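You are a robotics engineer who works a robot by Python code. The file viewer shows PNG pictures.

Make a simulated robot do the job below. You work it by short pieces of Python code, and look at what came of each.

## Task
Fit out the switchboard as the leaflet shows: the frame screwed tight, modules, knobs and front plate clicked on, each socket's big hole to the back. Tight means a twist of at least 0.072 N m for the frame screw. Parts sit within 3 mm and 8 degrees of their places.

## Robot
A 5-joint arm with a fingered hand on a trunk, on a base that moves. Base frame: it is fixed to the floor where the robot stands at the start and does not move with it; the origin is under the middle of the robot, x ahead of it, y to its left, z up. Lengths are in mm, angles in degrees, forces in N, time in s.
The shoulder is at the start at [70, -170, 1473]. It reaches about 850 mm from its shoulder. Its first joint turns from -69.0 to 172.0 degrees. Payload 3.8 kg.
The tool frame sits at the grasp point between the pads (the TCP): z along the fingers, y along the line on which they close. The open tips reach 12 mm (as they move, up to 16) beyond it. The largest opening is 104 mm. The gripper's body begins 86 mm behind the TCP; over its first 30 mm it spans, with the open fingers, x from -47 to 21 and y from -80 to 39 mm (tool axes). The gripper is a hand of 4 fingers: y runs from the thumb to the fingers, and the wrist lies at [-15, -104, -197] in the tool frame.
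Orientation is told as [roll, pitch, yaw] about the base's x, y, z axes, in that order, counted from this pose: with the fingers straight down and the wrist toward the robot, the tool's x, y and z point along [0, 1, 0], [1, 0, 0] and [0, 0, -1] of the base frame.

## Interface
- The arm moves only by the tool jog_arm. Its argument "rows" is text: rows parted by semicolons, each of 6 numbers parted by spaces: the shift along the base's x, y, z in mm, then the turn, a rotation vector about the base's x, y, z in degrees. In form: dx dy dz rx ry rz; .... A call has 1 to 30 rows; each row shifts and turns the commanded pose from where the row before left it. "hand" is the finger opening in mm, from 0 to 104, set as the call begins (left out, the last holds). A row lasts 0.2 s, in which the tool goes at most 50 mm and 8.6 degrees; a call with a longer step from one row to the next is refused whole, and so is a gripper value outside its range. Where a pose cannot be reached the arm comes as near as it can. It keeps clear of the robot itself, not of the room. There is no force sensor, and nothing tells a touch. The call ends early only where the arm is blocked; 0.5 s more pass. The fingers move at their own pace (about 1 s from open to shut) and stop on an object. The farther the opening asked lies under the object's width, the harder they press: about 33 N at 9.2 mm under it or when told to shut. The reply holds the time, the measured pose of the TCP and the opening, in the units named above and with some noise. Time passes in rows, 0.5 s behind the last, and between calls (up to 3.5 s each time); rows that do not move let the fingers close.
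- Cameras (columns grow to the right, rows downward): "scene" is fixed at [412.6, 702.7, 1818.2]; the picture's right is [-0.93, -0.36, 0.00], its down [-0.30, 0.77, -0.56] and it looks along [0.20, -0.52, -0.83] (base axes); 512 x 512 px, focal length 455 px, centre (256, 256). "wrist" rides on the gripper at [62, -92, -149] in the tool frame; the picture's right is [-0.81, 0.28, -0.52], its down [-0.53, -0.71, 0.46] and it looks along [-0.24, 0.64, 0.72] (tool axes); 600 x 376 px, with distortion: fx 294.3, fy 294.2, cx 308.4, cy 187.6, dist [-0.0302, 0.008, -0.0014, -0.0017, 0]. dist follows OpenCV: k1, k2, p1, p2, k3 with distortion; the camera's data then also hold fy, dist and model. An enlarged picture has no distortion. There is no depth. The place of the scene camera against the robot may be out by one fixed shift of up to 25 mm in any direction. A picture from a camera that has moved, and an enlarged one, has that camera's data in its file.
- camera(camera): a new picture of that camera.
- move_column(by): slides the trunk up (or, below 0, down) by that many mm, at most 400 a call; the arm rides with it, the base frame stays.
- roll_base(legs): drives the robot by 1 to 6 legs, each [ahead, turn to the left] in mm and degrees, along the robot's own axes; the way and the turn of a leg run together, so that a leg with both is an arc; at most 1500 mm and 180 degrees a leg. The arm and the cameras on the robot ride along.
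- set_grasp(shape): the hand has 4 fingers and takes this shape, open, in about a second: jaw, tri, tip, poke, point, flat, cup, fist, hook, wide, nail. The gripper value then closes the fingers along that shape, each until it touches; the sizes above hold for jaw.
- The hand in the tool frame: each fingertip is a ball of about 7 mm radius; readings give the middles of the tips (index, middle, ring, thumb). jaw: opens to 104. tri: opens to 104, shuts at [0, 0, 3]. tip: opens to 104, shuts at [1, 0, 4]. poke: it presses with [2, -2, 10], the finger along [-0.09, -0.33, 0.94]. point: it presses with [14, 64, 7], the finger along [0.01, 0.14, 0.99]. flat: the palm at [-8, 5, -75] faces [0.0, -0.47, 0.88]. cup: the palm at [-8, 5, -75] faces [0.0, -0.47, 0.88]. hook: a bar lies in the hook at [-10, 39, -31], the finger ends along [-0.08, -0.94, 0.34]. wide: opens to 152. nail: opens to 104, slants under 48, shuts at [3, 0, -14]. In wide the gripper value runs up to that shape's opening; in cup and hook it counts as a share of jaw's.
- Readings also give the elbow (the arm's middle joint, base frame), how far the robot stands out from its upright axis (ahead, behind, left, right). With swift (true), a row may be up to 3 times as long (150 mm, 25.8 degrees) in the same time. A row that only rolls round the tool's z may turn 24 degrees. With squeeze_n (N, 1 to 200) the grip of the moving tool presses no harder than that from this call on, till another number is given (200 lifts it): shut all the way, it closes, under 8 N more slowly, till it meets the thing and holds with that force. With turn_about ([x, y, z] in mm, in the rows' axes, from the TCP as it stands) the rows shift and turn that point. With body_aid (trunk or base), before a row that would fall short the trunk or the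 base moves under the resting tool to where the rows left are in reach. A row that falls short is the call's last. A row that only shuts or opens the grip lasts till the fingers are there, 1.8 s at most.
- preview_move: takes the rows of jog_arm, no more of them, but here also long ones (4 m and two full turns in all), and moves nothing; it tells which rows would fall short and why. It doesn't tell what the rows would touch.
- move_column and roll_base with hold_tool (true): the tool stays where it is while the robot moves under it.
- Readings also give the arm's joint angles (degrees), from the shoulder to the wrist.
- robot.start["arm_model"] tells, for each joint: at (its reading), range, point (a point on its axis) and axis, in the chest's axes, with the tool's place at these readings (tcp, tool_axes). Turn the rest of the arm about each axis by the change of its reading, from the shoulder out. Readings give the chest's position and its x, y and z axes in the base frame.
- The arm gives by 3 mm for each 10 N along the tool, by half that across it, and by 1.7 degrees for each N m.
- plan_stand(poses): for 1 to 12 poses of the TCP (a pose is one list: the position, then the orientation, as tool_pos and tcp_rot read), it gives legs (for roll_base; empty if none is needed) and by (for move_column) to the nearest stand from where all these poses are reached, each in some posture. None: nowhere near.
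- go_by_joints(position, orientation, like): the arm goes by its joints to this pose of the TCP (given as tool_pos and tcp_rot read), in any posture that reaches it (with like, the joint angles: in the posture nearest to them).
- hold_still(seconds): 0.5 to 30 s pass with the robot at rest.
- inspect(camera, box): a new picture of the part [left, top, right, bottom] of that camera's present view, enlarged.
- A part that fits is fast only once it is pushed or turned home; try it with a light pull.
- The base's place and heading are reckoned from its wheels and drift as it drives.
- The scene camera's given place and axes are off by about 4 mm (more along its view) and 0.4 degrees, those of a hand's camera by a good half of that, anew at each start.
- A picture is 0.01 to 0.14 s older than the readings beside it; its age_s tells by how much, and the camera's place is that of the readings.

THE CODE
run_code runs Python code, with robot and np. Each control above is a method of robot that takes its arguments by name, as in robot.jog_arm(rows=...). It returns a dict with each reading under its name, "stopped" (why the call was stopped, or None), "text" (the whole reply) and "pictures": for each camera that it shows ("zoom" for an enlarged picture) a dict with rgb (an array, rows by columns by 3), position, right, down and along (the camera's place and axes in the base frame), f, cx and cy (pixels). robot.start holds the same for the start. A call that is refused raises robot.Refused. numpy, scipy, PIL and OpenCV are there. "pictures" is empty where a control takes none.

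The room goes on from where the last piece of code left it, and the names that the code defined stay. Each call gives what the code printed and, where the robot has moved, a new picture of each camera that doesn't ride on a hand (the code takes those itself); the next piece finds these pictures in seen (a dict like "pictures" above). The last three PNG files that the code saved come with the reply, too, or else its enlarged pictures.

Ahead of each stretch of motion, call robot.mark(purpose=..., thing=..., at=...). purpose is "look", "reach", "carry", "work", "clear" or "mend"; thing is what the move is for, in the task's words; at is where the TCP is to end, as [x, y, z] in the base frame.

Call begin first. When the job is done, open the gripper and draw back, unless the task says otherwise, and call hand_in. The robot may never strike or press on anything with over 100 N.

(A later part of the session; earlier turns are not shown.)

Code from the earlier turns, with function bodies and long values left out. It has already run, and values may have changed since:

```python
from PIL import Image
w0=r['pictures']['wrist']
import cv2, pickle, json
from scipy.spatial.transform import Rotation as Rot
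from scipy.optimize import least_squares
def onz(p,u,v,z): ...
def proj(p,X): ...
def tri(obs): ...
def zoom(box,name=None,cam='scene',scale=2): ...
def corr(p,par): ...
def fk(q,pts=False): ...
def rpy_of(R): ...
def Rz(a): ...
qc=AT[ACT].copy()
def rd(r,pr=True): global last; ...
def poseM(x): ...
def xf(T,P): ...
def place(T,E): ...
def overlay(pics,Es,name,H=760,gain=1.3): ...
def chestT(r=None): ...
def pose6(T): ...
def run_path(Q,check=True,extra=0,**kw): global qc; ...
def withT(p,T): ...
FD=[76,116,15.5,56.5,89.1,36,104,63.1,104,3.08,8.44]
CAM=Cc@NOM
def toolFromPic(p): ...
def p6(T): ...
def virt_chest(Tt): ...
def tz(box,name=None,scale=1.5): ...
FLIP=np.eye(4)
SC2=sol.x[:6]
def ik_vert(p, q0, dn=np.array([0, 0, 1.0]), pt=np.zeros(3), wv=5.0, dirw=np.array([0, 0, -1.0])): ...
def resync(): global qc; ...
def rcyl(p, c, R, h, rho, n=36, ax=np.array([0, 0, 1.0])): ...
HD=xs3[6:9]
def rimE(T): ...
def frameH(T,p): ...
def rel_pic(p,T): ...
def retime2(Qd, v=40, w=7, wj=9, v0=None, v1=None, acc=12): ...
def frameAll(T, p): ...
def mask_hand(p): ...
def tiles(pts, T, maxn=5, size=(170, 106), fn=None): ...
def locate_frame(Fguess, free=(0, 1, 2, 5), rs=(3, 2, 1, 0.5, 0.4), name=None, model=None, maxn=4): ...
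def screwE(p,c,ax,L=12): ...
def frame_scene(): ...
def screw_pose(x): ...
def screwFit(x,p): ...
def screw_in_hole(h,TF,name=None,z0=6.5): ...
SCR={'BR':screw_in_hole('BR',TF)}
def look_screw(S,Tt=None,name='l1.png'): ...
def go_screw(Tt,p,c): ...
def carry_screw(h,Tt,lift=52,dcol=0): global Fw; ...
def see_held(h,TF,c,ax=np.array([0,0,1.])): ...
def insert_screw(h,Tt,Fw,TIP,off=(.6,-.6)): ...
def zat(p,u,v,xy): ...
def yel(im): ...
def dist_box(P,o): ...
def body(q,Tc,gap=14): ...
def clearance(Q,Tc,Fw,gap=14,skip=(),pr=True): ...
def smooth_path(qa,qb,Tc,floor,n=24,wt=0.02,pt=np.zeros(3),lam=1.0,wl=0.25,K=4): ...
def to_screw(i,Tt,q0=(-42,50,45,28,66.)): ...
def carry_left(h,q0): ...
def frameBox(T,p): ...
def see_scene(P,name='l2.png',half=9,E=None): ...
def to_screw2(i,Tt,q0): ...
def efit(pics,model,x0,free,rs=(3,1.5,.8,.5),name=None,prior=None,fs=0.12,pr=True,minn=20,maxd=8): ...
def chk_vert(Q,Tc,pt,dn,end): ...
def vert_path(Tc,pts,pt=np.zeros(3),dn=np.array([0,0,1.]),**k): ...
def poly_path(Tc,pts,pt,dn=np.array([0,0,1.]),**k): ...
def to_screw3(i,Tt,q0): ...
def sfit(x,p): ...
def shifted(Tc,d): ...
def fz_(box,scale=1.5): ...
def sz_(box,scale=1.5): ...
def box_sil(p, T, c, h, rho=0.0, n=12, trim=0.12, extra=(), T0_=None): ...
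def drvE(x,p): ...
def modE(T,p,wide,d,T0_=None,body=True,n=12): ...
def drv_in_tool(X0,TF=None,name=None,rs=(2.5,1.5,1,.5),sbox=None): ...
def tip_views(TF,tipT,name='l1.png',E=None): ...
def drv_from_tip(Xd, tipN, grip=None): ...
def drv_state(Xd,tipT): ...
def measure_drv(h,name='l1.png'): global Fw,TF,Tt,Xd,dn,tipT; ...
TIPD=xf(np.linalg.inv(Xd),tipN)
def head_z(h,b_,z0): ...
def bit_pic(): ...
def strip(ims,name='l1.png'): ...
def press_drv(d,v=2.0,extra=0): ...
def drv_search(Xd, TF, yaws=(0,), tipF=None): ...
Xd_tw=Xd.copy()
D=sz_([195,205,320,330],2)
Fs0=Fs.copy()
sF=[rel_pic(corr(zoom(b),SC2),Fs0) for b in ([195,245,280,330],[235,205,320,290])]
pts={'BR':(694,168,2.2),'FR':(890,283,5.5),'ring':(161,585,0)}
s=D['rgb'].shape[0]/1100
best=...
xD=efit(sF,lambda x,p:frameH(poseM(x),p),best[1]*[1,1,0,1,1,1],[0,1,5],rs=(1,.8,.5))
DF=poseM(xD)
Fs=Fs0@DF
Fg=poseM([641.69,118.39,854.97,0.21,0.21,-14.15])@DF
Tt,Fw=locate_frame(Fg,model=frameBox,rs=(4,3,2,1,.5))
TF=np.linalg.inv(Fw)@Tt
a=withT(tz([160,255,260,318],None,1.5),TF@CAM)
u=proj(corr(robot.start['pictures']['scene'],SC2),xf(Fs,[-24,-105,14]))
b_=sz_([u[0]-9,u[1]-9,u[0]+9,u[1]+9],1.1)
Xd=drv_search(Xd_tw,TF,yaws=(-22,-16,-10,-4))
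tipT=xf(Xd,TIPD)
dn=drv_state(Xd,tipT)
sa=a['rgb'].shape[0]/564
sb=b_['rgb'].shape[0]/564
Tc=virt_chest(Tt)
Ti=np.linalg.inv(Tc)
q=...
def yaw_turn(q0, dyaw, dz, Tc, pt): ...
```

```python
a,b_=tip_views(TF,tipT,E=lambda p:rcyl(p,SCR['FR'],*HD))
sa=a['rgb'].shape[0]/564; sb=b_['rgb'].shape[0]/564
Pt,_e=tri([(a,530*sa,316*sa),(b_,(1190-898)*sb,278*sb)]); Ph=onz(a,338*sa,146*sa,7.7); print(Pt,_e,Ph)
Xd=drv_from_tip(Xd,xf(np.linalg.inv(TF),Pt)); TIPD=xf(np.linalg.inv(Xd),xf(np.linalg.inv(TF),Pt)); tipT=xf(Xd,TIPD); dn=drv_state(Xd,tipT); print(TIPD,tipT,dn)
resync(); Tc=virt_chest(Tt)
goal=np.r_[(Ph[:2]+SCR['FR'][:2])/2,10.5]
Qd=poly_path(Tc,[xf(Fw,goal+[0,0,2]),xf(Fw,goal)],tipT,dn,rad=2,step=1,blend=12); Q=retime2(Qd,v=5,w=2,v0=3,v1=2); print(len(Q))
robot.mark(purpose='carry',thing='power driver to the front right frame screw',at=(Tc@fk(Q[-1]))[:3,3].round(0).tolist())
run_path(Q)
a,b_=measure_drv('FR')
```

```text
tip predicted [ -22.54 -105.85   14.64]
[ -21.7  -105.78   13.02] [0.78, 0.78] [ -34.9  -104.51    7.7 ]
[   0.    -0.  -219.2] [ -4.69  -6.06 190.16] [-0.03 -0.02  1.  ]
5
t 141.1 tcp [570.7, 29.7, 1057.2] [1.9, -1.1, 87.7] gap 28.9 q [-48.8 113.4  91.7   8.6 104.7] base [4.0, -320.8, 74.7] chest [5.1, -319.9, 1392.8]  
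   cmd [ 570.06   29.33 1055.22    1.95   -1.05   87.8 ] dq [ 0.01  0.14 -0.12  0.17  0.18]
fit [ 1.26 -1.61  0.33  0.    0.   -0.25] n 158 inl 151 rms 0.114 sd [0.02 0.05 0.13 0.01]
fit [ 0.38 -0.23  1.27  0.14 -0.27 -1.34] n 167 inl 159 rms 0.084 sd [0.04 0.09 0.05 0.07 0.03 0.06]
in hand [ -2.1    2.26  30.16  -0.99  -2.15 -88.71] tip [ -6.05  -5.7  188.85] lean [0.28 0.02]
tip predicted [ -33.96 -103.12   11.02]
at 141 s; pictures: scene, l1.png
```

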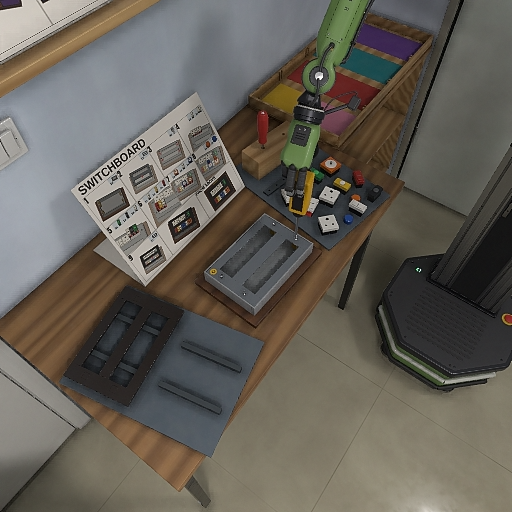

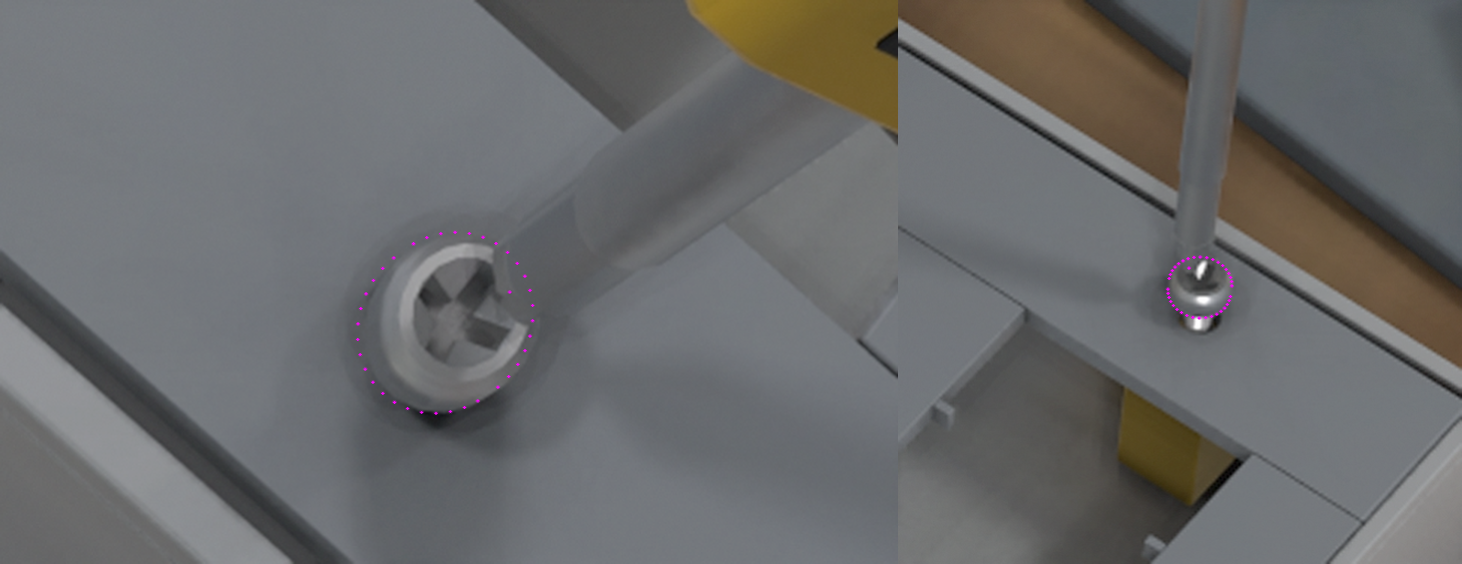

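```python
sa=a['rgb'].shape[0]/564; sb=b_['rgb'].shape[0]/564
print(proj(a,xf(TF,tipT))/sa, proj(b_,xf(TF,tipT))/sb+[898,0])
print(tri([(a,511*sa,305*sa),(b_,(1194-898)*sb,270*sb)]), onz(a,464*sa,311*sa,7.7))
u=proj(corr(robot.start['pictures']['scene'],SC2),xf(Fs,xf(TF,tipT))); c=sz_([u[0]-5,u[1]-6,u[0]+5,u[1]+4],1.5)
overlay([c],[np.array([xf(TF,tipT)+(TF[:3,:3]@dn)*-t for t in (0,4,8,12,16)])],'l1.png',H=700,gain=1.0)
```

```text
[509.16 291.5 ] [1188.47  267.57]
(array([ -33.95, -103.59,   10.36]), [0.63, 0.63]) [ -34.92 -104.43    7.7 ]
at 141 s; pictures: l1.png
```

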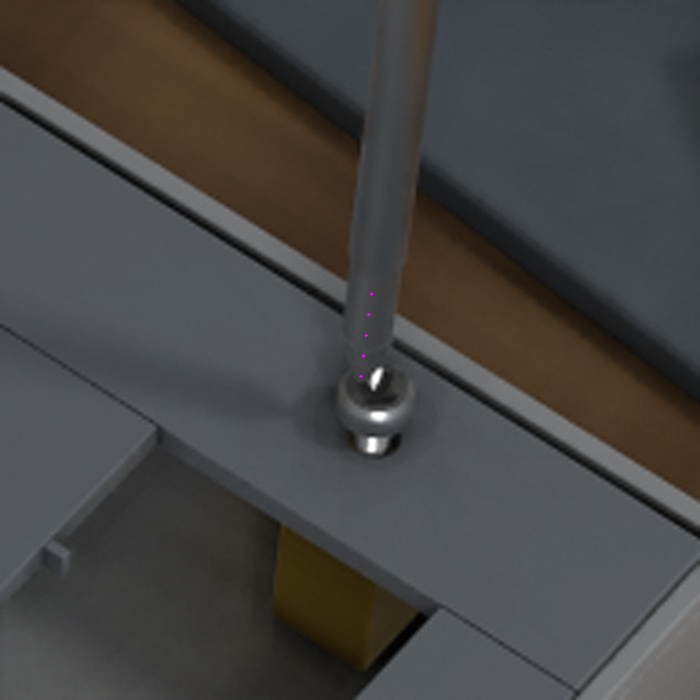

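```python
TIPD=np.array([-0.45,-0.1,-219.2]); tipT=xf(np.linalg.inv(TF),[-34.1,-103.5,10.6]); TIPD=xf(np.linalg.inv(Xd),tipT); print(TIPD)
resync(); Tc=virt_chest(Tt); g=np.array([-35.0,-104.6,0])
Qd=poly_path(Tc,[xf(Fw,g+[0,0,8]),xf(Fw,g+[0,0,3.8])],tipT,dn,rad=1,step=.5,blend=5); Q=retime2(Qd,v=2.2,w=2,v0=2,v1=1.5); print(len(Q))
robot.mark(purpose='work',thing='front right frame screw',at=(Tc@fk(Q[-1]))[:3,3].round(0).tolist())
run_path(Q); print(last['fingertips'])
a,b_=measure_drv('FR')
```

```text
[  -0.24   -0.32 -219.62]
5
t 142.4 tcp [572.3, 29.8, 1050.6] [2.0, -0.9, 82.7] gap 28.9 q [-49.7 113.7  93.5   3.4 108.9] base [4.0, -320.8, 74.7] chest [5.9, -320.4, 1393.1]  
   cmd [ 570.65   29.21 1049.66    2.1    -0.85   82.81] dq [ 0.   -0.02 -0.02 -0.18  0.02]
[[6.5, 22.5, 4.1], [-10.0, 22.4, 4.0], [-25.1, -3.9, -66.1], [-0.8, -27.2, 2.8]]
fit [-0.57  1.39  0.12  0.    0.    0.11] n 173 inl 163 rms 0.117 sd [0.02 0.05 0.09 0.02]
fit [ 0.15 -0.34 -0.11  0.31  0.3   0.09] n 164 inl 159 rms 0.090 sd [0.06 0.1  0.05 0.07 0.04 0.07]
in hand [ -2.44   2.1   30.07  -0.68  -1.85 -88.62] tip [ -4.82  -5.2  189.43] lean [-0.09 -0.08]
tip predicted [ -35.43 -104.23    5.15]
at 142 s; pictures: scene, l1.png
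```

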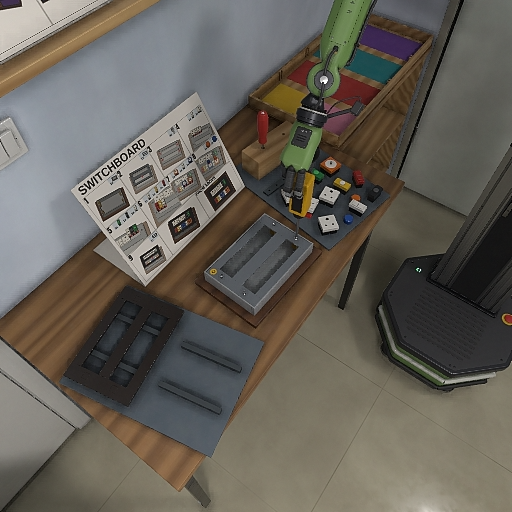

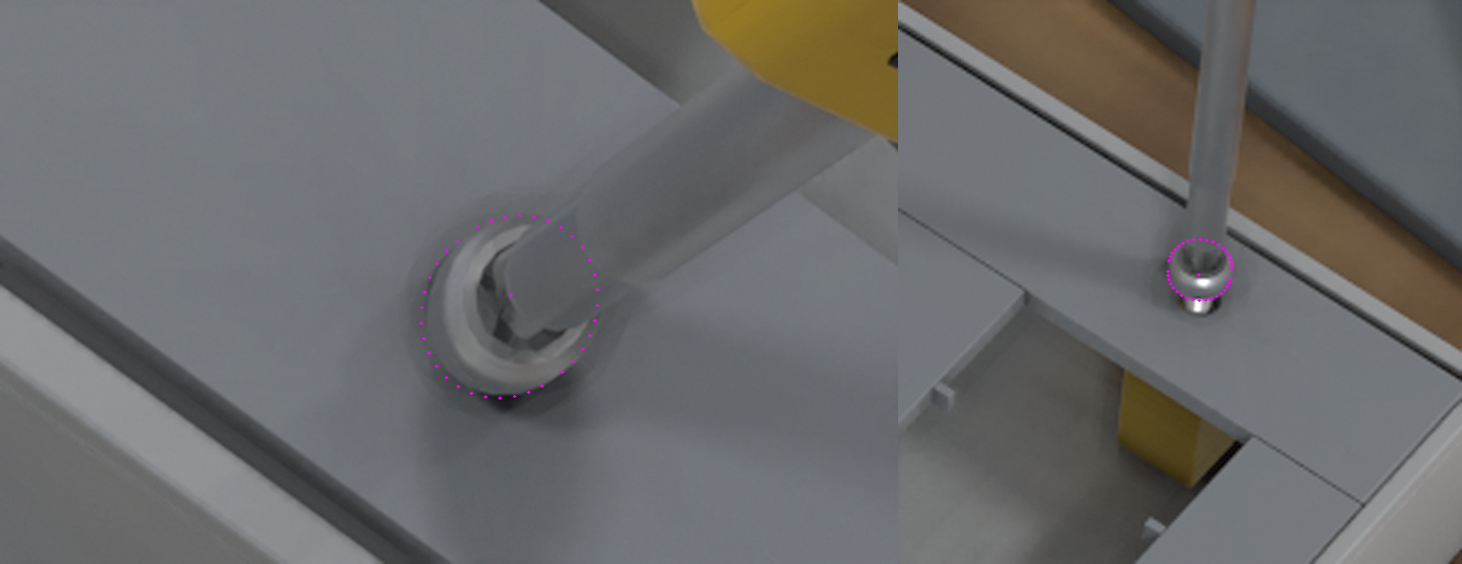

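```python
def press_prof(ds,extra=0,sync=False):
    if sync: resync()
    Tc=chestT(); A=xf(Tc@fk(qc),tipT); d0=(Tc@fk(qc))[:3,:3]@dn; Ti=np.linalg.inv(Tc); Q=[qc.copy()]
    for d in np.cumsum(ds): Q.append(ik_vert(xf(Ti,A-[0,0,d]),Q[-1],dn,tipT,dirw=Ti[:3,:3]@d0)[0])
    return run_path(Q,extra=extra)
r=press_prof([1.5,1.5,.8,.6,.6,.6,.5,.4],extra=2); print(r['fingertips'])
i1=bit_pic(); i2=bit_pic(); strip([i1,i2])
```

```text
t 144.6 tcp [570.9, 32.3, 1047.0] [1.8, -0.9, 77.2] gap 29.8 q [-50.8 115.1  95.   -1.8 114.3] base [4.0, -320.8, 74.7] chest [3.9, -321.6, 1391.4]  
   cmd [ 569.46   28.23 1042.74    2.03   -0.9    77.26] dq [ 0.02  0.77 -0.36  0.15  0.51]
[[7.8, 21.8, 4.1], [-8.6, 23.8, 3.4], [-25.1, -3.9, -66.1], [-3.0, -26.9, 2.8]]
at 146 s; pictures: scene, l1.png
```

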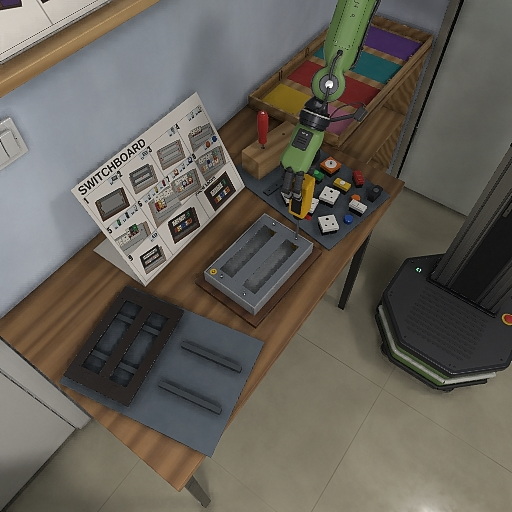

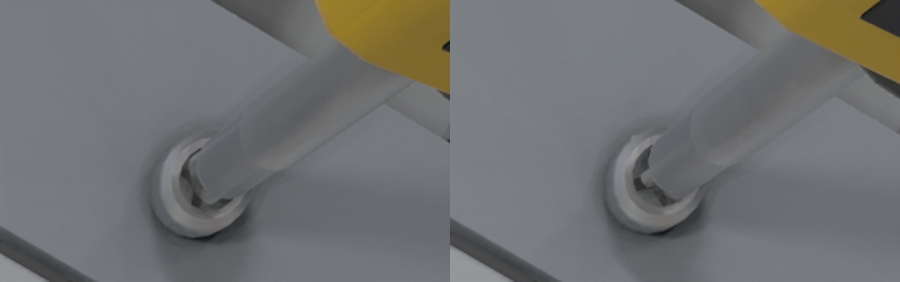

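```python
r=robot.camera(camera='wrist'); print(r.get('clock'),r.get('fingertips'),r.get('tool_pos'),r.get('tcp_rot'),r.get('joint angles'))
Tt,Fw=locate_frame(Fw,model=frameBox,rs=(3,2,1,.5)); TF=np.linalg.inv(Fw)@Tt
a,b_=tip_views(TF,tipT,E=lambda p:rcyl(p,[*SCR['FR'][:2],2.2],*HD))
print(head_z('FR',b_,2.2))
Xd_un=Xd.copy(); Xt=drv_search(Xd,TF,yaws=(0,8,16),tipF=np.array([-35,-104.6,1.9])); print(p6(FLIP@Xt),p6(FLIP@Xd))
def refit_box():
    global xD,DF,Fs
    sF=[rel_pic(corr(zoom(b),SC2),Fs0) for b in ([195,245,280,330],[235,205,320,290])]
    xD=efit(sF,lambda x,p:frameBox(poseM(x),p),xD,[0,1,5],rs=(3,2,1,.5)); DF=poseM(xD); Fs=Fs0@DF
refit_box()
```

```text
None None None None None
fit [-0.64 -0.68 -0.41  0.    0.    0.05] n 178 inl 153 rms 0.112 sd [0.02 0.04 0.08 0.02]
tip predicted [ -36.5  -102.38    0.45]
fit [ 0.49  0.   -0.64] n 10 inl 10 rms 0.118 sd [0.11 0.13]
1.5579559758319783
n 149
[ -2.29  -0.01  30.79  -1.46  -1.3  -78.79] [ -2.44   2.1   30.07  -0.68  -1.85 -88.62]
fit [-7.31 -4.85  0.    0.    0.   -3.01] n 355 inl 350 rms 0.110 sd [0.01 0.02 0.01]
at 147 s; pictures: l1.png, l2.png
```

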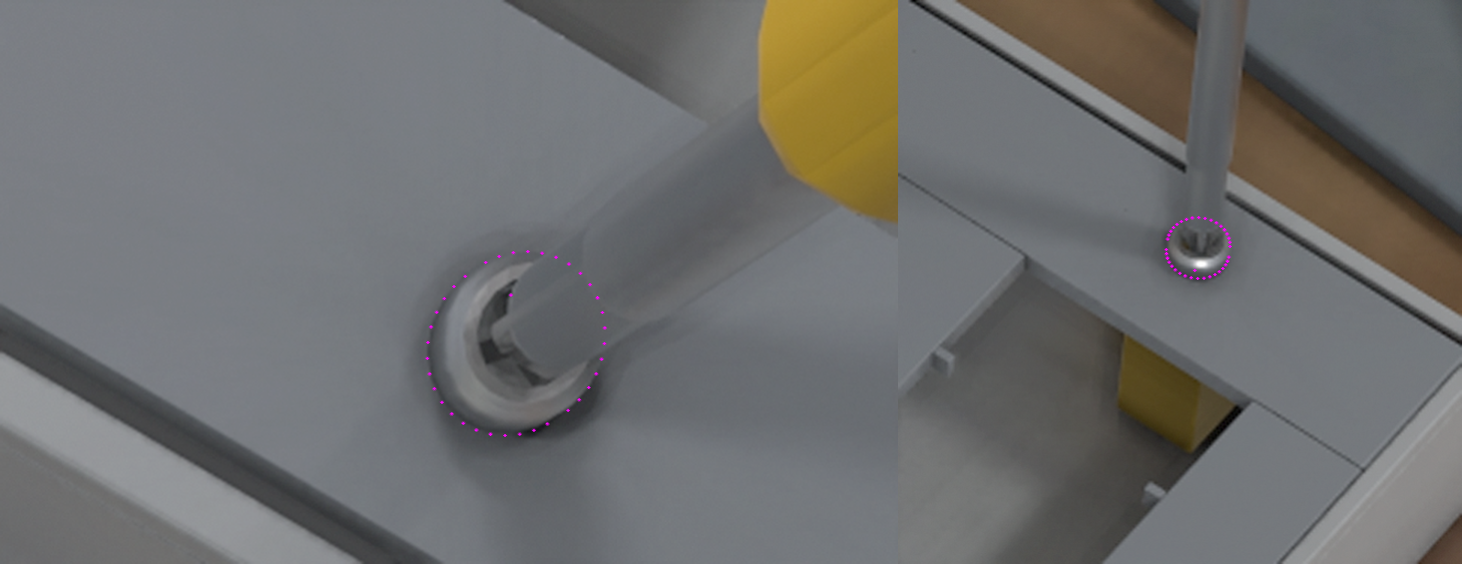

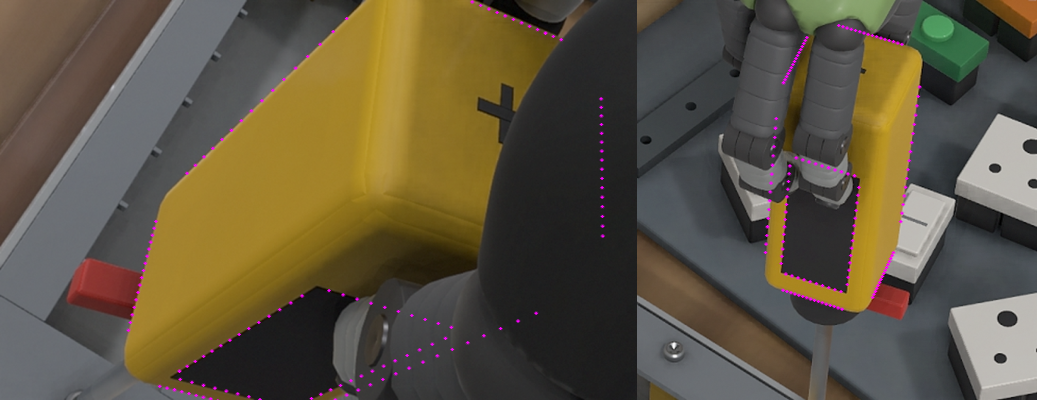

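```python
ys=np.array([pose6(toolFromPic(robot.camera(camera='wrist')['pictures']['wrist'])) for _ in range(6)]); print(ys.mean(0),ys.std(0)); print(pose6(chestT()@fk(qc)))
print(robot.preview_move(rows='0 0 0 0 0 0')['text'])
```

```text
[ 569.31   30.94 1045.01    2.01   -0.97   77.65] [0. 0. 0. 0. 0. 0.]
[ 569.46   28.23 1042.74    2.03   -0.9    77.26]
every row is in reach
fingertips at the last pose, as now bent (base frame): [[567.0, 53.0, 1039.0], [585.0, 52.0, 1038.0], [596.0, 19.0, 1107.0], [571.0, 2.0, 1039.0]]
at 147 s; pictures: scene
```

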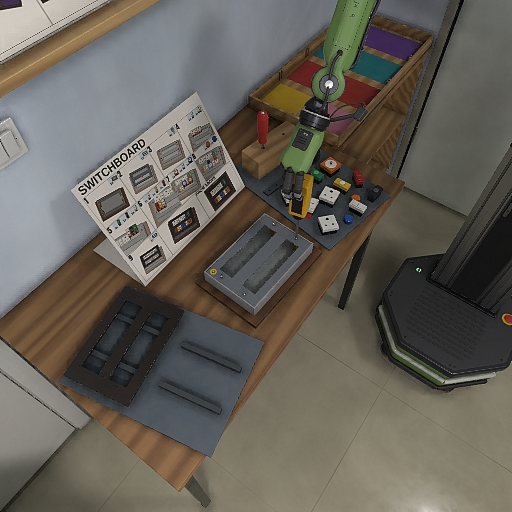

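```python
r=press_prof([1.5],extra=2); print(r['fingertips']); i3=bit_pic(); strip([i2,i3])
```

```text
t 148.2 tcp [569.0, 31.2, 1043.9] [1.8, -1.1, 76.6] gap 29.6 q [-50.9 114.5  95.8  -3.  114.1] base [4.0, -320.8, 74.7] chest [3.5, -320.3, 1393.3]  
   cmd [ 568.91   29.4  1042.72    2.06   -0.87   75.94] dq [ 0.23 -0.04  0.03  0.24 -0.93]
[[9.0, 21.6, 4.3], [-7.6, 25.2, 5.1], [-25.1, -3.9, -66.1], [-7.8, -27.6, 1.9]]
at 149 s; pictures: scene, l1.png
```

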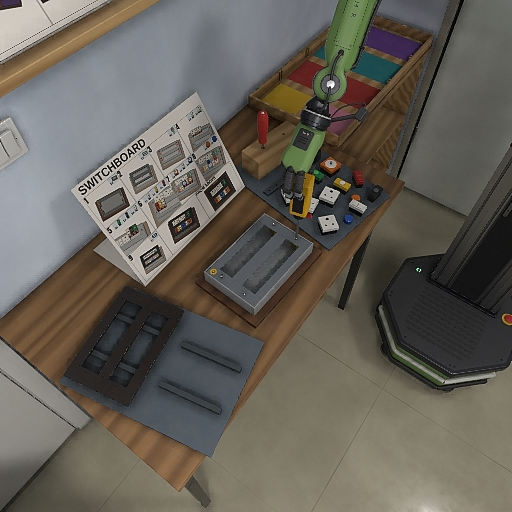

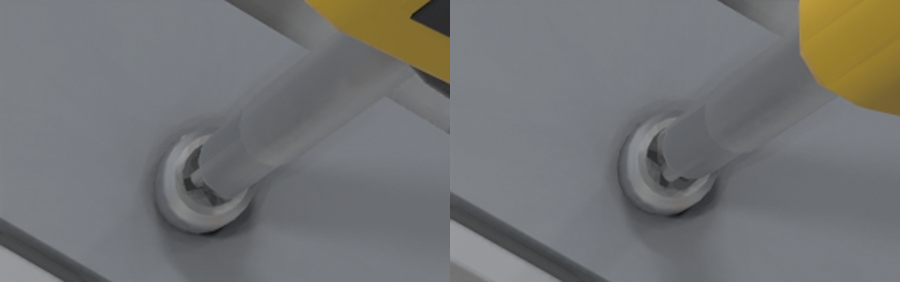

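```python
i4=bit_pic()
Tt,Fw=locate_frame(Fw,model=frameBox,rs=(3,2,1,.5)); TF=np.linalg.inv(Fw)@Tt; print(pose6(Tt))
Xt=drv_search(Xt,TF,yaws=(0,5),tipF=np.array([-35,-104.6,1.9])); print(p6(FLIP@Xt))
i5=bit_pic(); strip([i3,i4,i5]); print(robot.preview_move(rows='0 0 0 0 0 0')['text'])
```

```text
fit [ 0.08  0.29 -0.14  0.    0.    0.05] n 125 inl 110 rms 0.115 sd [0.03 0.05 0.08 0.02]
[ 568.56   29.77 1044.68    1.79   -1.06   76.84]
n 153
[ -2.85   0.76  31.07  -1.25  -1.48 -77.34]
every row is in reach
fingertips at the last pose, as now bent (base frame): [[567.0, 52.0, 1037.0], [584.0, 51.0, 1037.0], [596.0, 18.0, 1106.0], [569.0, 2.0, 1037.0]]
at 149 s; pictures: scene, l2.png, l1.png
```

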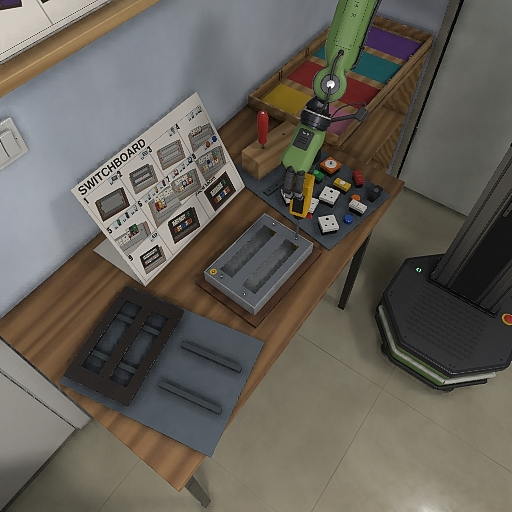

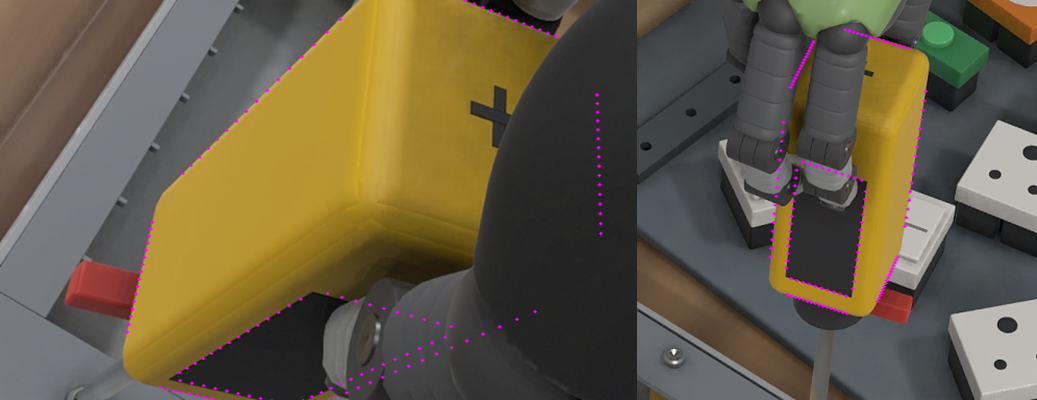

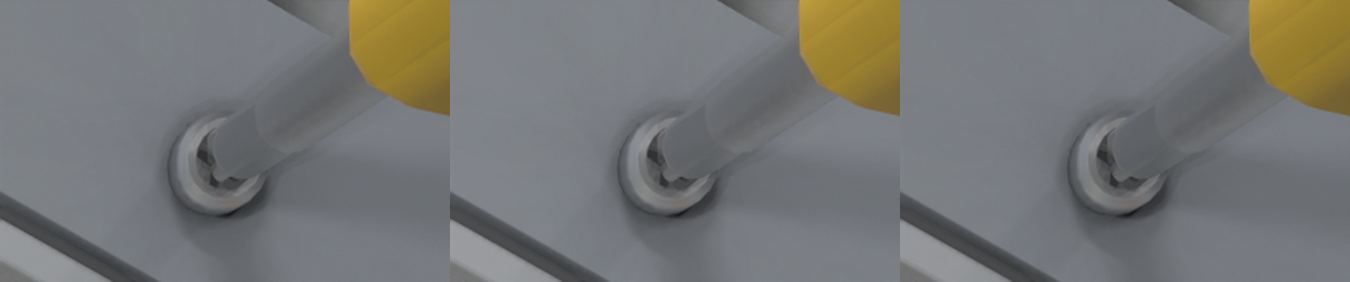

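```python
def bit_big():
    u=proj(withT({k:v for k,v in w0.items() if k!='rgb'},CAM),tipT); p=tz([u[0]-50,u[1]-31,u[0]+50,u[1]+31],None,1); im=np.asarray(p['rgb']); c=np.round(proj(p,tipT)).astype(int)
    return cv2.resize((255*(im[c[1]-50:c[1]+50,c[0]-50:c[0]+50]/255.)**(1/1.5)).astype(np.uint8),(500,500),interpolation=cv2.INTER_CUBIC)
tipT=xf(Xt,TIPD); dn=drv_state(Xt,tipT); j0=bit_big()
r=press_prof([1,1],extra=3); print(r['fingertips']); j1=bit_big(); j2=bit_big()
Image.fromarray(np.hstack([j0,j1,j2])).save('l1.png')
Tt,Fw=locate_frame(Fw,model=frameBox,rs=(3,2,1,.5)); TF=np.linalg.inv(Fw)@Tt; print(pose6(Tt))
Xt=drv_search(Xt,TF,yaws=(0,5),tipF=np.array([-35,-104.6,1.9])); print(p6(FLIP@Xt))
```

```text
t 149.8 tcp [569.9, 31.3, 1044.5] [1.7, -0.9, 75.6] gap 29.6 q [-51.2 115.2  95.7  -3.6 115.8] base [4.0, -320.8, 74.7] chest [1.1, -321.9, 1393.0]  
   cmd [ 566.9    27.87 1040.97    2.02   -0.89   74.16] dq [ 0.39  0.31 -0.59  1.36 -0.96]
[[9.0, 21.6, 4.3], [-8.4, 24.1, 2.9], [-25.1, -3.9, -66.1], [-3.9, -28.2, 2.5]]
fit [ 0.51 -0.05  0.38  0.    0.   -0.1 ] n 128 inl 110 rms 0.110 sd [0.03 0.05 0.08 0.02]
[ 569.11   31.14 1044.43    1.71   -1.04   75.64]
n 149
[ -2.16   1.02  31.64  -1.95  -1.31 -77.37]
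at 150 s; pictures: scene, l1.png, l2.png
```

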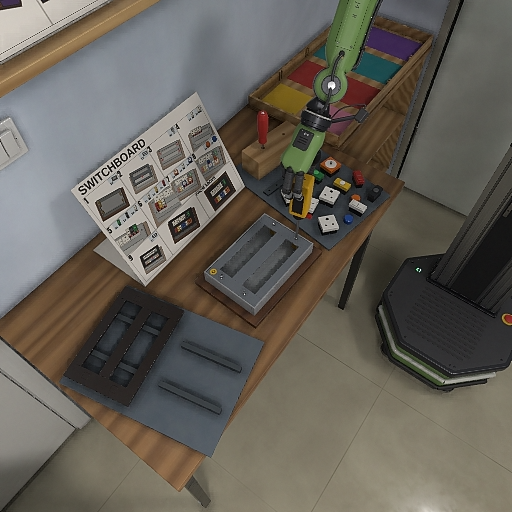

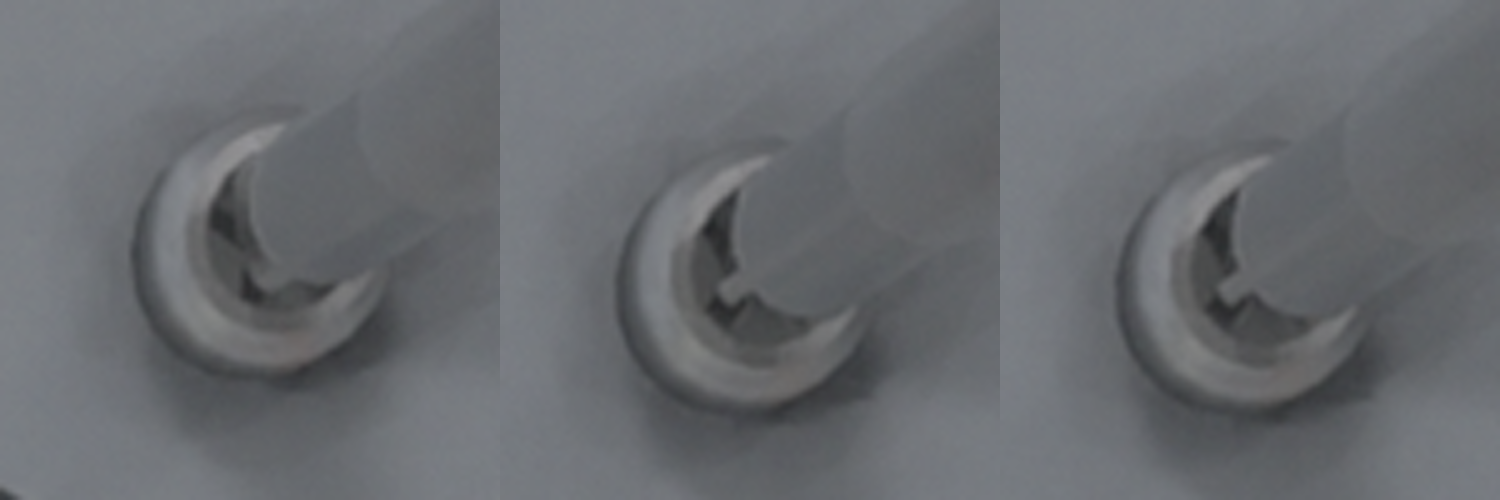

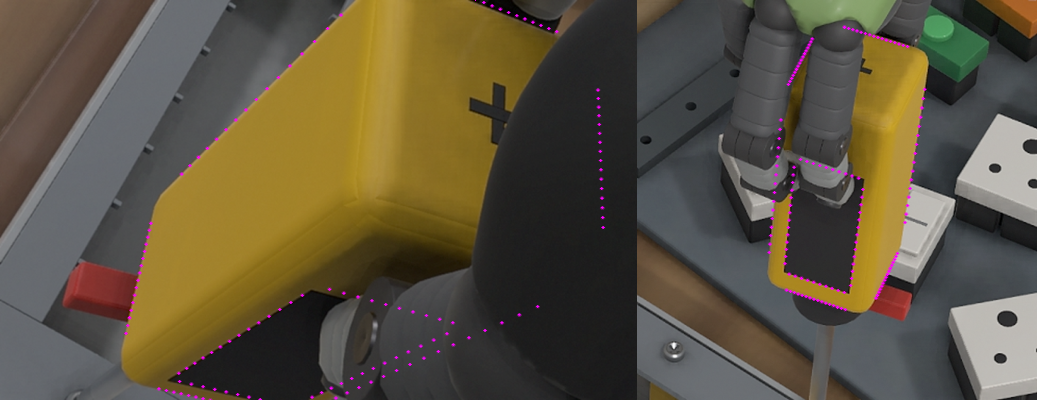

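```python
js=[j2]
for k in range(3):
    r=rd(robot.hold_still(seconds=0.5)); print(r['fingertips']); js.append(bit_big())
Image.fromarray(np.hstack(js)).save('l1.png')
```

```text
t 150.3 tcp [570.0, 31.4, 1044.4] [1.7, -0.9, 75.6] gap 29.6 q [-51.3 115.3  95.7  -3.7 115.9] base [4.0, -320.8, 74.7] chest [1.1, -321.9, 1393.0]  
[[9.0, 21.6, 4.3], [-8.4, 24.1, 2.9], [-25.1, -3.9, -66.1], [-3.9, -28.2, 2.5]]
t 150.8 tcp [570.0, 31.5, 1044.4] [1.7, -0.8, 75.5] gap 29.5 q [-51.3 115.3  95.7  -3.7 115.9] base [4.0, -320.8, 74.7] chest [1.1, -322.0, 1393.0]  
[[9.0, 21.6, 4.3], [-8.4, 24.1, 2.9], [-25.1, -3.9, -66.1], [-3.9, -28.2, 2.5]]
t 151.3 tcp [570.0, 31.5, 1044.4] [1.7, -0.8, 75.5] gap 29.5 q [-51.3 115.3  95.7  -3.7 116. ] base [4.0, -320.8, 74.7] chest [1.1, -322.0, 1393.0]  
[[9.0, 21.6, 4.3], [-8.4, 24.1, 2.9], [-25.1, -3.9, -66.1], [-3.9, -28.2, 2.5]]
at 151 s; pictures: scene, l1.png
```

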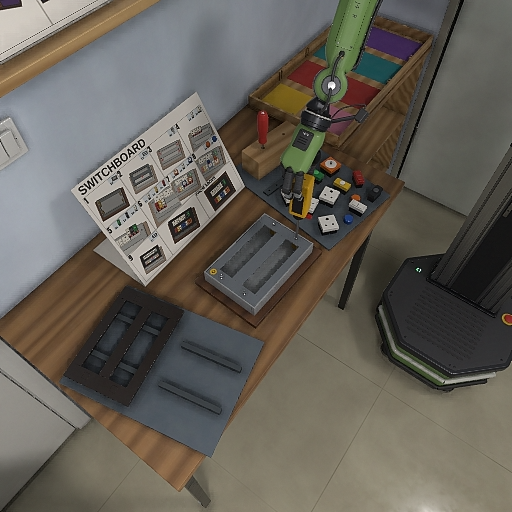

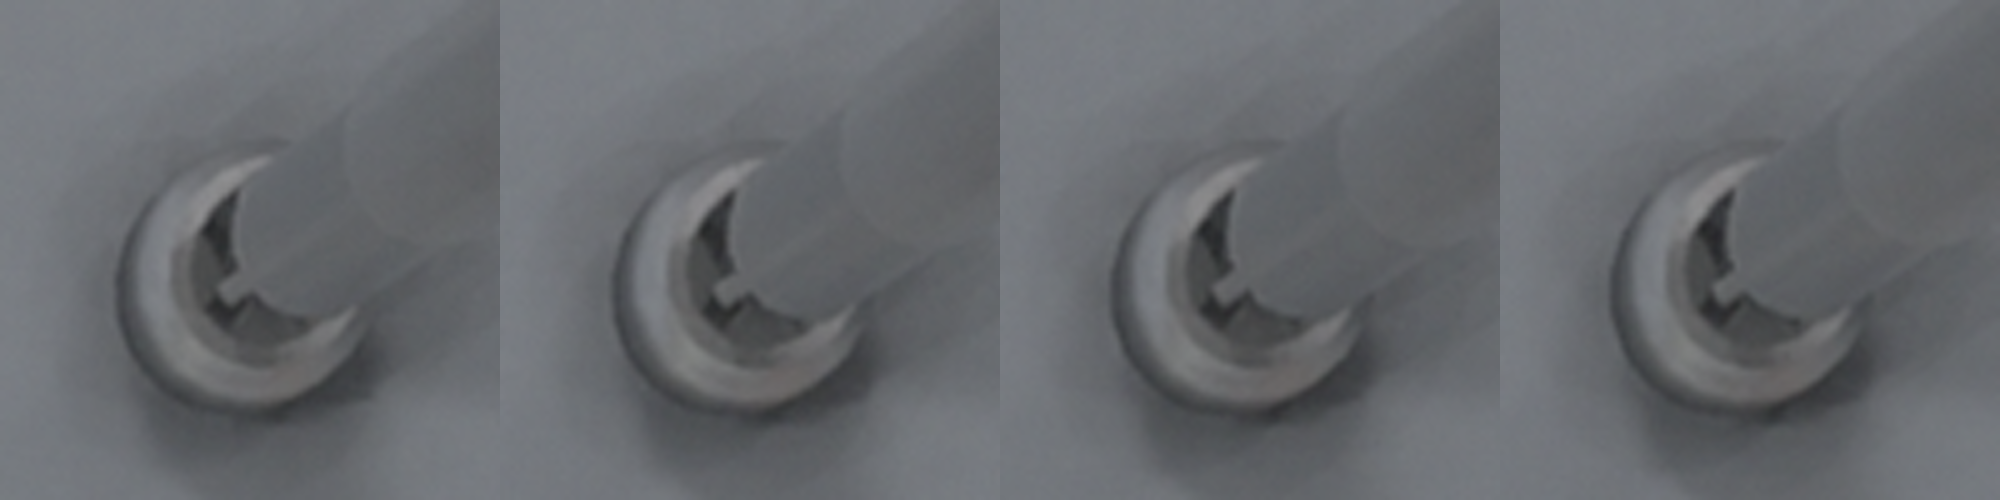

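```python
r=press_prof([-2,-2,-1.3],extra=0); print(r['fingertips']); j3=bit_big()
Tt,Fw=locate_frame(Fw,model=frameBox,rs=(3,2,1,.5)); TF=np.linalg.inv(Fw)@Tt; print(pose6(Tt))
Xt=drv_search(Xt,TF,yaws=(0,-5,-10)); print(p6(FLIP@Xt),xf(TF@Xt,TIPD))
Image.fromarray(np.hstack([js[-1],j3])).save('l1.png')
```

```text
t 152.6 tcp [569.9, 28.6, 1044.3] [2.1, -0.7, 79.6] gap 29.2 q [-50.4 113.9  94.7   0.2 111.6] base [4.0, -320.8, 74.7] chest [5.4, -319.2, 1393.7]  
   cmd [ 570.2    30.21 1045.36    2.13   -0.82   78.85] dq [ 0.06 -0.18 -0.16  0.58 -0.72]
[[8.1, 20.6, 4.4], [-8.0, 23.0, 2.8], [-25.1, -3.9, -66.1], [-0.5, -28.0, 2.7]]
fit [-0.09  0.35 -0.76  0.    0.   -0.04] n 219 inl 197 rms 0.126 sd [0.03 0.03 0.07 0.01]
[ 569.96   29.1  1044.64    2.16   -0.83   79.64]
n 190
[ -3.73   2.85  30.35  -0.42  -2.21 -82.77] [ -35.33 -104.51    0.92]
at 153 s; pictures: scene, l2.png, l1.png
```

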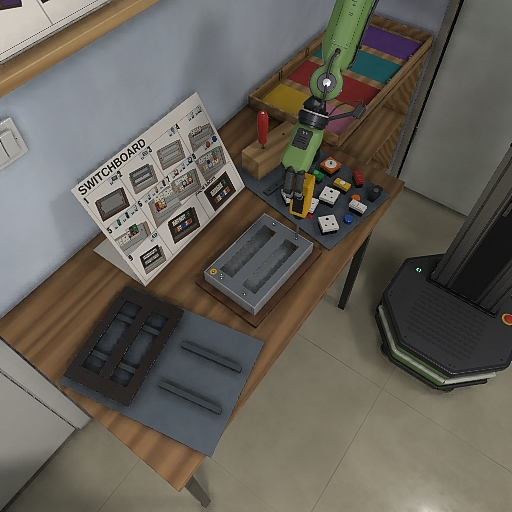

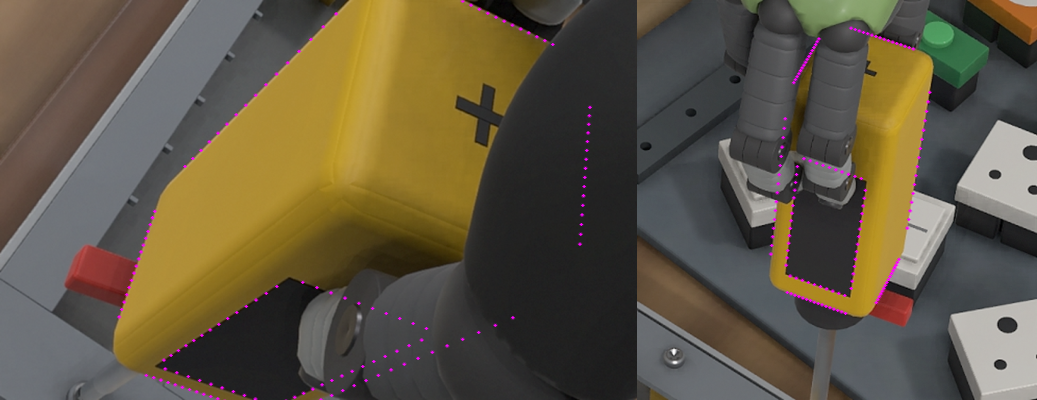

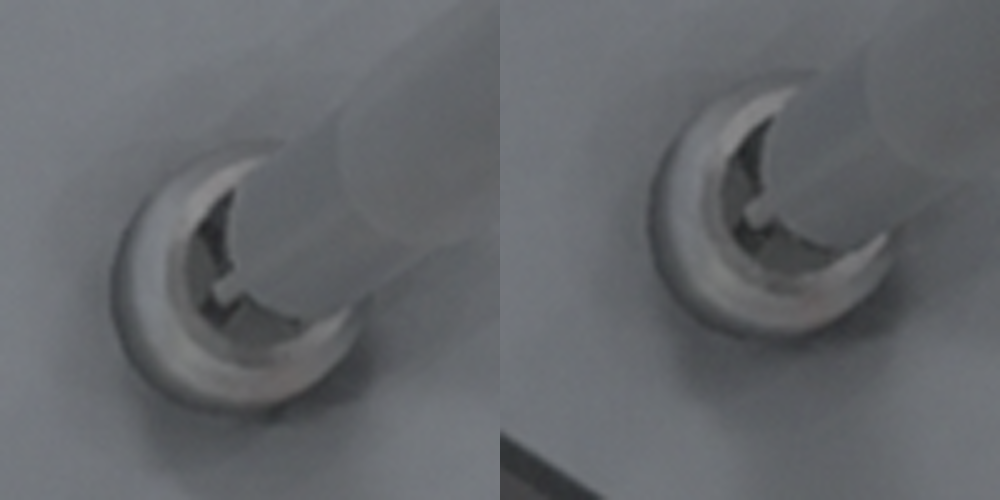

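```python
Xd=Xt; tipT=xf(Xd,TIPD); dn=drv_state(Xd,tipT)
Tc=Tt@np.linalg.inv(fk(qc))     # commanded pose taken as the present one
def unwind(q0,Tc,ang,dz=0.6,n=2):
    return [yaw_turn(q0,ang*k/n,dz*k/n,Tc,tipT)[0] for k in range(1,n+1)]
U=unwind(qc,Tc,5.5); P0=xf(TF,tipT)
Qd=poly_path(Tc,[xf(Fw,[P0[0],P0[1],13]),xf(Fw,[*SCR['BR'][:2],13]),xf(Fw,[*SCR['BR'][:2],9])],tipT,dn,rad=4,step=1,blend=30,q0=U[-1])
Q=np.vstack([[qc],U,retime2(Qd,v=16,w=4,v0=2.5,v1=3)[1:]])
for q in Q: T=np.linalg.inv(Fw)@Tc@fk(q); print(q.round(1),xf(T,tipT).round(1),rpy_of((Tc@fk(q))[:3,:3]).round(1))
```

```text
[-50.5 114.1  94.9  -0.4 112.3] [ -35.3 -104.5    0.9] [ 2.2 -0.8 79.6]
[-49.6 112.9  95.8  -0.4 108.4] [ -35.3 -104.5    1.2] [ 1.1 -1.6 82.4]
[-48.6 111.3  96.3   0.4 104.3] [ -35.3 -104.5    1.5] [ 0.4 -2.4 85.2]
[-48.5 111.4  95.9   1.4 103.7] [ -35.3 -104.5    2.4] [ 0.4 -2.3 86. ]
[-48.4 111.5  95.2   3.  102.9] [ -35.3 -104.5    4.1] [ 0.5 -2.1 87.3]
[-48.4 111.9  94.2   5.3 101.9] [ -35.3 -104.5    6.6] [ 0.6 -1.9 89.2]
[-48.3 112.4  92.8   8.5 100.6] [ -35.1 -104.5   10.4] [ 0.8 -1.6 91.7]
[-48.7 112.9  90.2  11.3 101.8] [ -26.6 -104.6   13. ] [ 1.4 -1.  91.2]
[-49.7 113.4  87.7  12.  105.3] [ -15.  -104.6   13. ] [ 2.2 -0.2 87.8]
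[-50.1 112.7  85.2  13.6 105.8] [   0.8 -104.7   13. ] [ 2.2 -0.2 86.3]
[-50.4 112.1  83.   14.6 106.5] [  15.1 -104.8   13. ] [ 2.2 -0.2 84.5]
[-50.7 111.7  81.3  15.1 107.5] [  26.7 -104.9   13. ] [ 2.2 -0.2 82.8]
[-51.  111.5  80.2  15.1 108.5] [  35.3 -104.9   12.7] [ 2.2 -0.2 81.1]
[-51.3 111.4  80.5  13.8 109.7] [  36.8 -104.9   10.5] [ 2.2 -0.2 79.5]
[-51.5 111.5  80.8  12.9 110.5] [  36.8 -104.9    9. ] [ 2.2 -0.2 78.6]
at 153 s; pictures: none, as the robot has not moved
```

```python
robot.mark(purpose='carry',thing='power driver to the back right frame screw, to check that it is tight',at=(Tc@fk(Q[-1]))[:3,3].round(0).tolist())
run_path(Q); refit_box()
def hover_meas(h,z=2.2,yaws=(0,)):
    global Tt,Fw,TF,Xd,tipT,dn
    Tt,Fw=locate_frame(Fw,model=frameBox,rs=(4,3,2,1,.5)); TF=np.linalg.inv(Fw)@Tt
    Xd=drv_search(Xd,TF,yaws=yaws); tipT=xf(Xd,TIPD); dn=drv_state(Xd,tipT); print('in hand',p6(FLIP@Xd),'lean',np.degrees(np.arcsin((TF[:3,:3]@dn)[:2])))
    return tip_views(TF,tipT,E=lambda p:rcyl(p,[*SCR[h][:2],z],*HD))
a,b_=hover_meas('BR',yaws=(0,-5))
```

```text
t 155.8 tcp [639.9, 8.7, 1053.7] [2.1, -0.4, 77.6] gap 28.4 q [-51.4 111.4  81.   12.5 110.4] base [4.0, -320.8, 74.7] chest [5.4, -319.5, 1393.8]  
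   cmd [ 639.32    9.12 1053.36    2.17   -0.23   77.85] dq [ 0.07 -0.05  0.18 -0.42 -0.06]
fit [-7.32 -4.87  0.    0.    0.   -3.03] n 368 inl 361 rms 0.108 sd [0.01 0.02 0.01]
fit [-1.51 -0.79  0.19  0.    0.    0.05] n 361 inl 292 rms 0.124 sd [0.01 0.04 0.06 0.01]
n 172
in hand [ -3.14   1.75  29.72  -0.89  -1.76 -82.32] lean [-0.1  -0.53]
tip predicted [  36.97 -105.48    8.64]
at 156 s; pictures: scene, l2.png, l1.png
```

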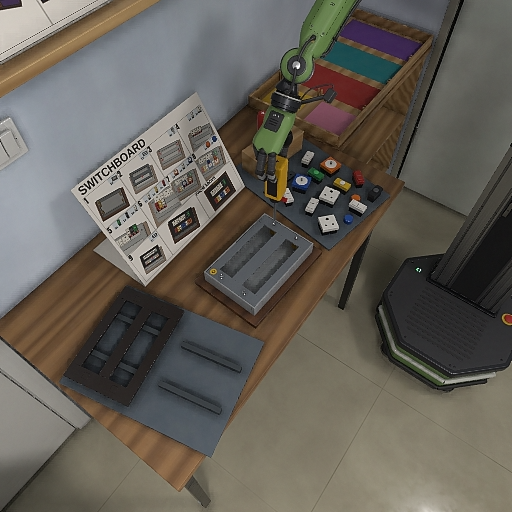

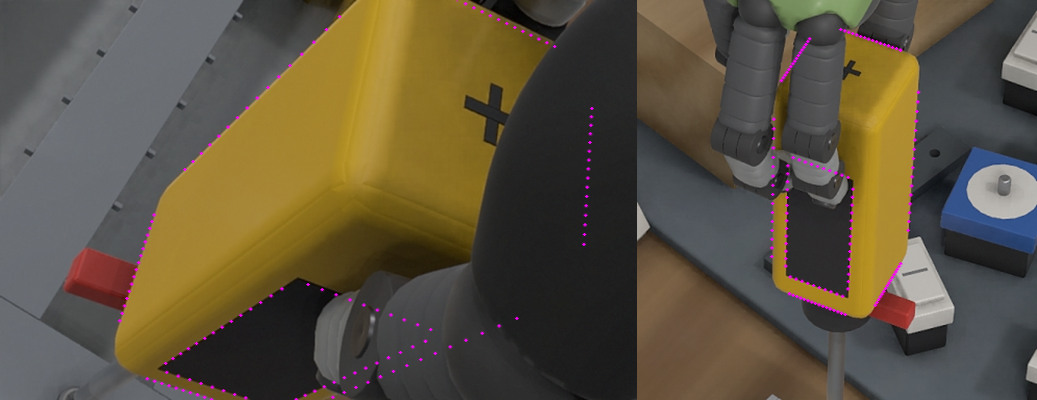

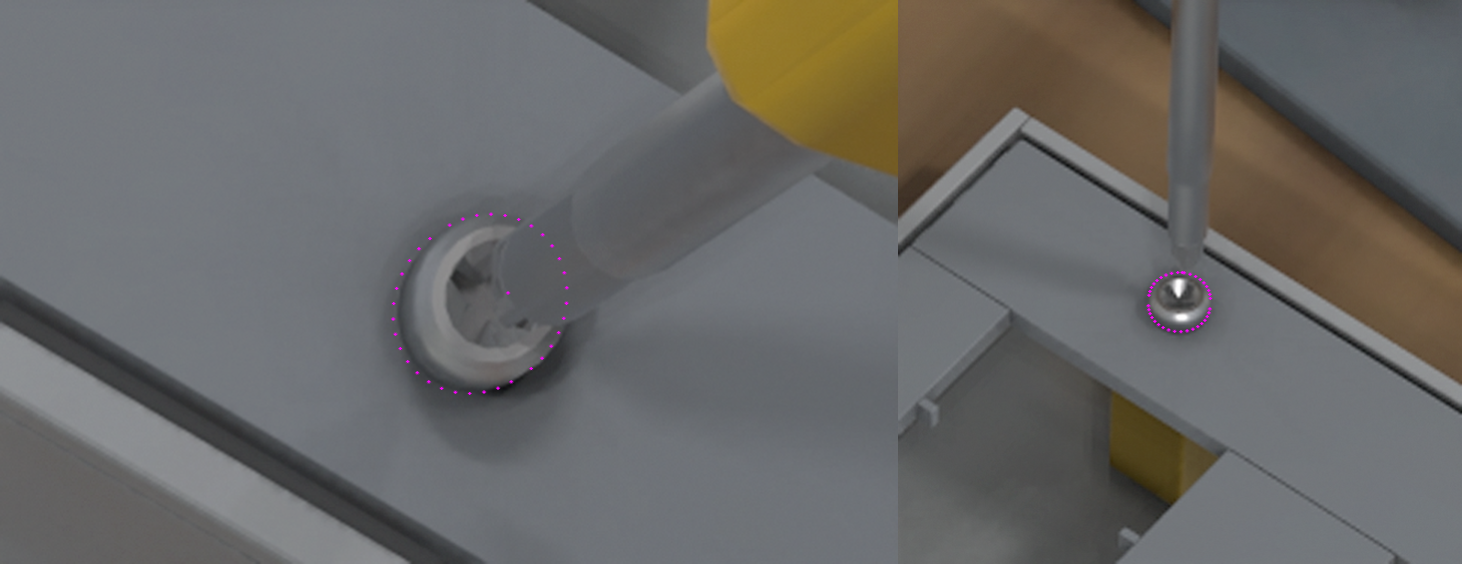

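```python
def screw_big(h,z=4.4):
    u=proj(withT({k:v for k,v in w0.items() if k!='rgb'},CAM),xf(np.linalg.inv(TF),[*SCR[h][:2],z])); p=fz_([u[0]-50,u[1]-31,u[0]+50,u[1]+31],1)
    g=np.linspace(-7,7,420); X,Y=np.meshgrid(g,g); P=np.c_[SCR[h][0]-Y.ravel(),SCR[h][1]-X.ravel(),np.full(X.size,z-1)]; uv=proj(p,P).astype(np.float32).reshape(420,420,2)
    return (255*(cv2.remap(np.asarray(p['rgb']),uv[...,0],uv[...,1],cv2.INTER_CUBIC)/255.)**(1/1.5)).astype(np.uint8)
k0=screw_big('BR')
resync(); Tc=virt_chest(Tt); g=np.array([36.85,-104.8,0])
Qd=poly_path(Tc,[xf(Fw,g+[0,0,5.5]),xf(Fw,g+[0,0,-4.7])],tipT,dn,rad=1,step=.5,blend=5); Q=retime2(Qd,v=2.0,w=2,v0=2,v1=1.2); print(len(Q))
robot.mark(purpose='work',thing='back right frame screw',at=(Tc@fk(Q[-1]))[:3,3].round(0).tolist())
run_path(Q,extra=5); print(last['fingertips'])
a,b_=hover_meas('BR',yaws=(0,6)); k1=screw_big('BR'); Image.fromarray(np.hstack([k0,k1])).save('l3.png')
```

```text
9
t 158.7 tcp [637.9, 9.3, 1043.0] [1.7, -0.9, 71.2] gap 27.3 q [-52.5 111.8  83.8   5.2 115.8] base [4.0, -320.8, 74.7] chest [3.9, -320.2, 1392.6]  
   cmd [ 637.81    8.76 1039.93    1.56   -0.77   69.62] dq [ 0.58 -0.13 -0.68  1.79 -1.3 ]
[[9.5, 18.4, 3.1], [-6.8, 25.0, 2.4], [-25.1, -3.9, -66.1], [-12.8, -26.7, 2.8]]
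fit [ 0.79  1.01 -0.16  0.    0.    0.03] n 389 inl 343 rms 0.107 sd [0.01 0.03 0.04 0.01]
n 72
in hand [  0.46  -4.45  31.1   -2.16  -0.09 -79.38] lean [-1.07 -1.36]
tip predicted [  36.52 -105.21    0.49]
at 159 s; pictures: scene, l2.png, l1.png, l3.png
```

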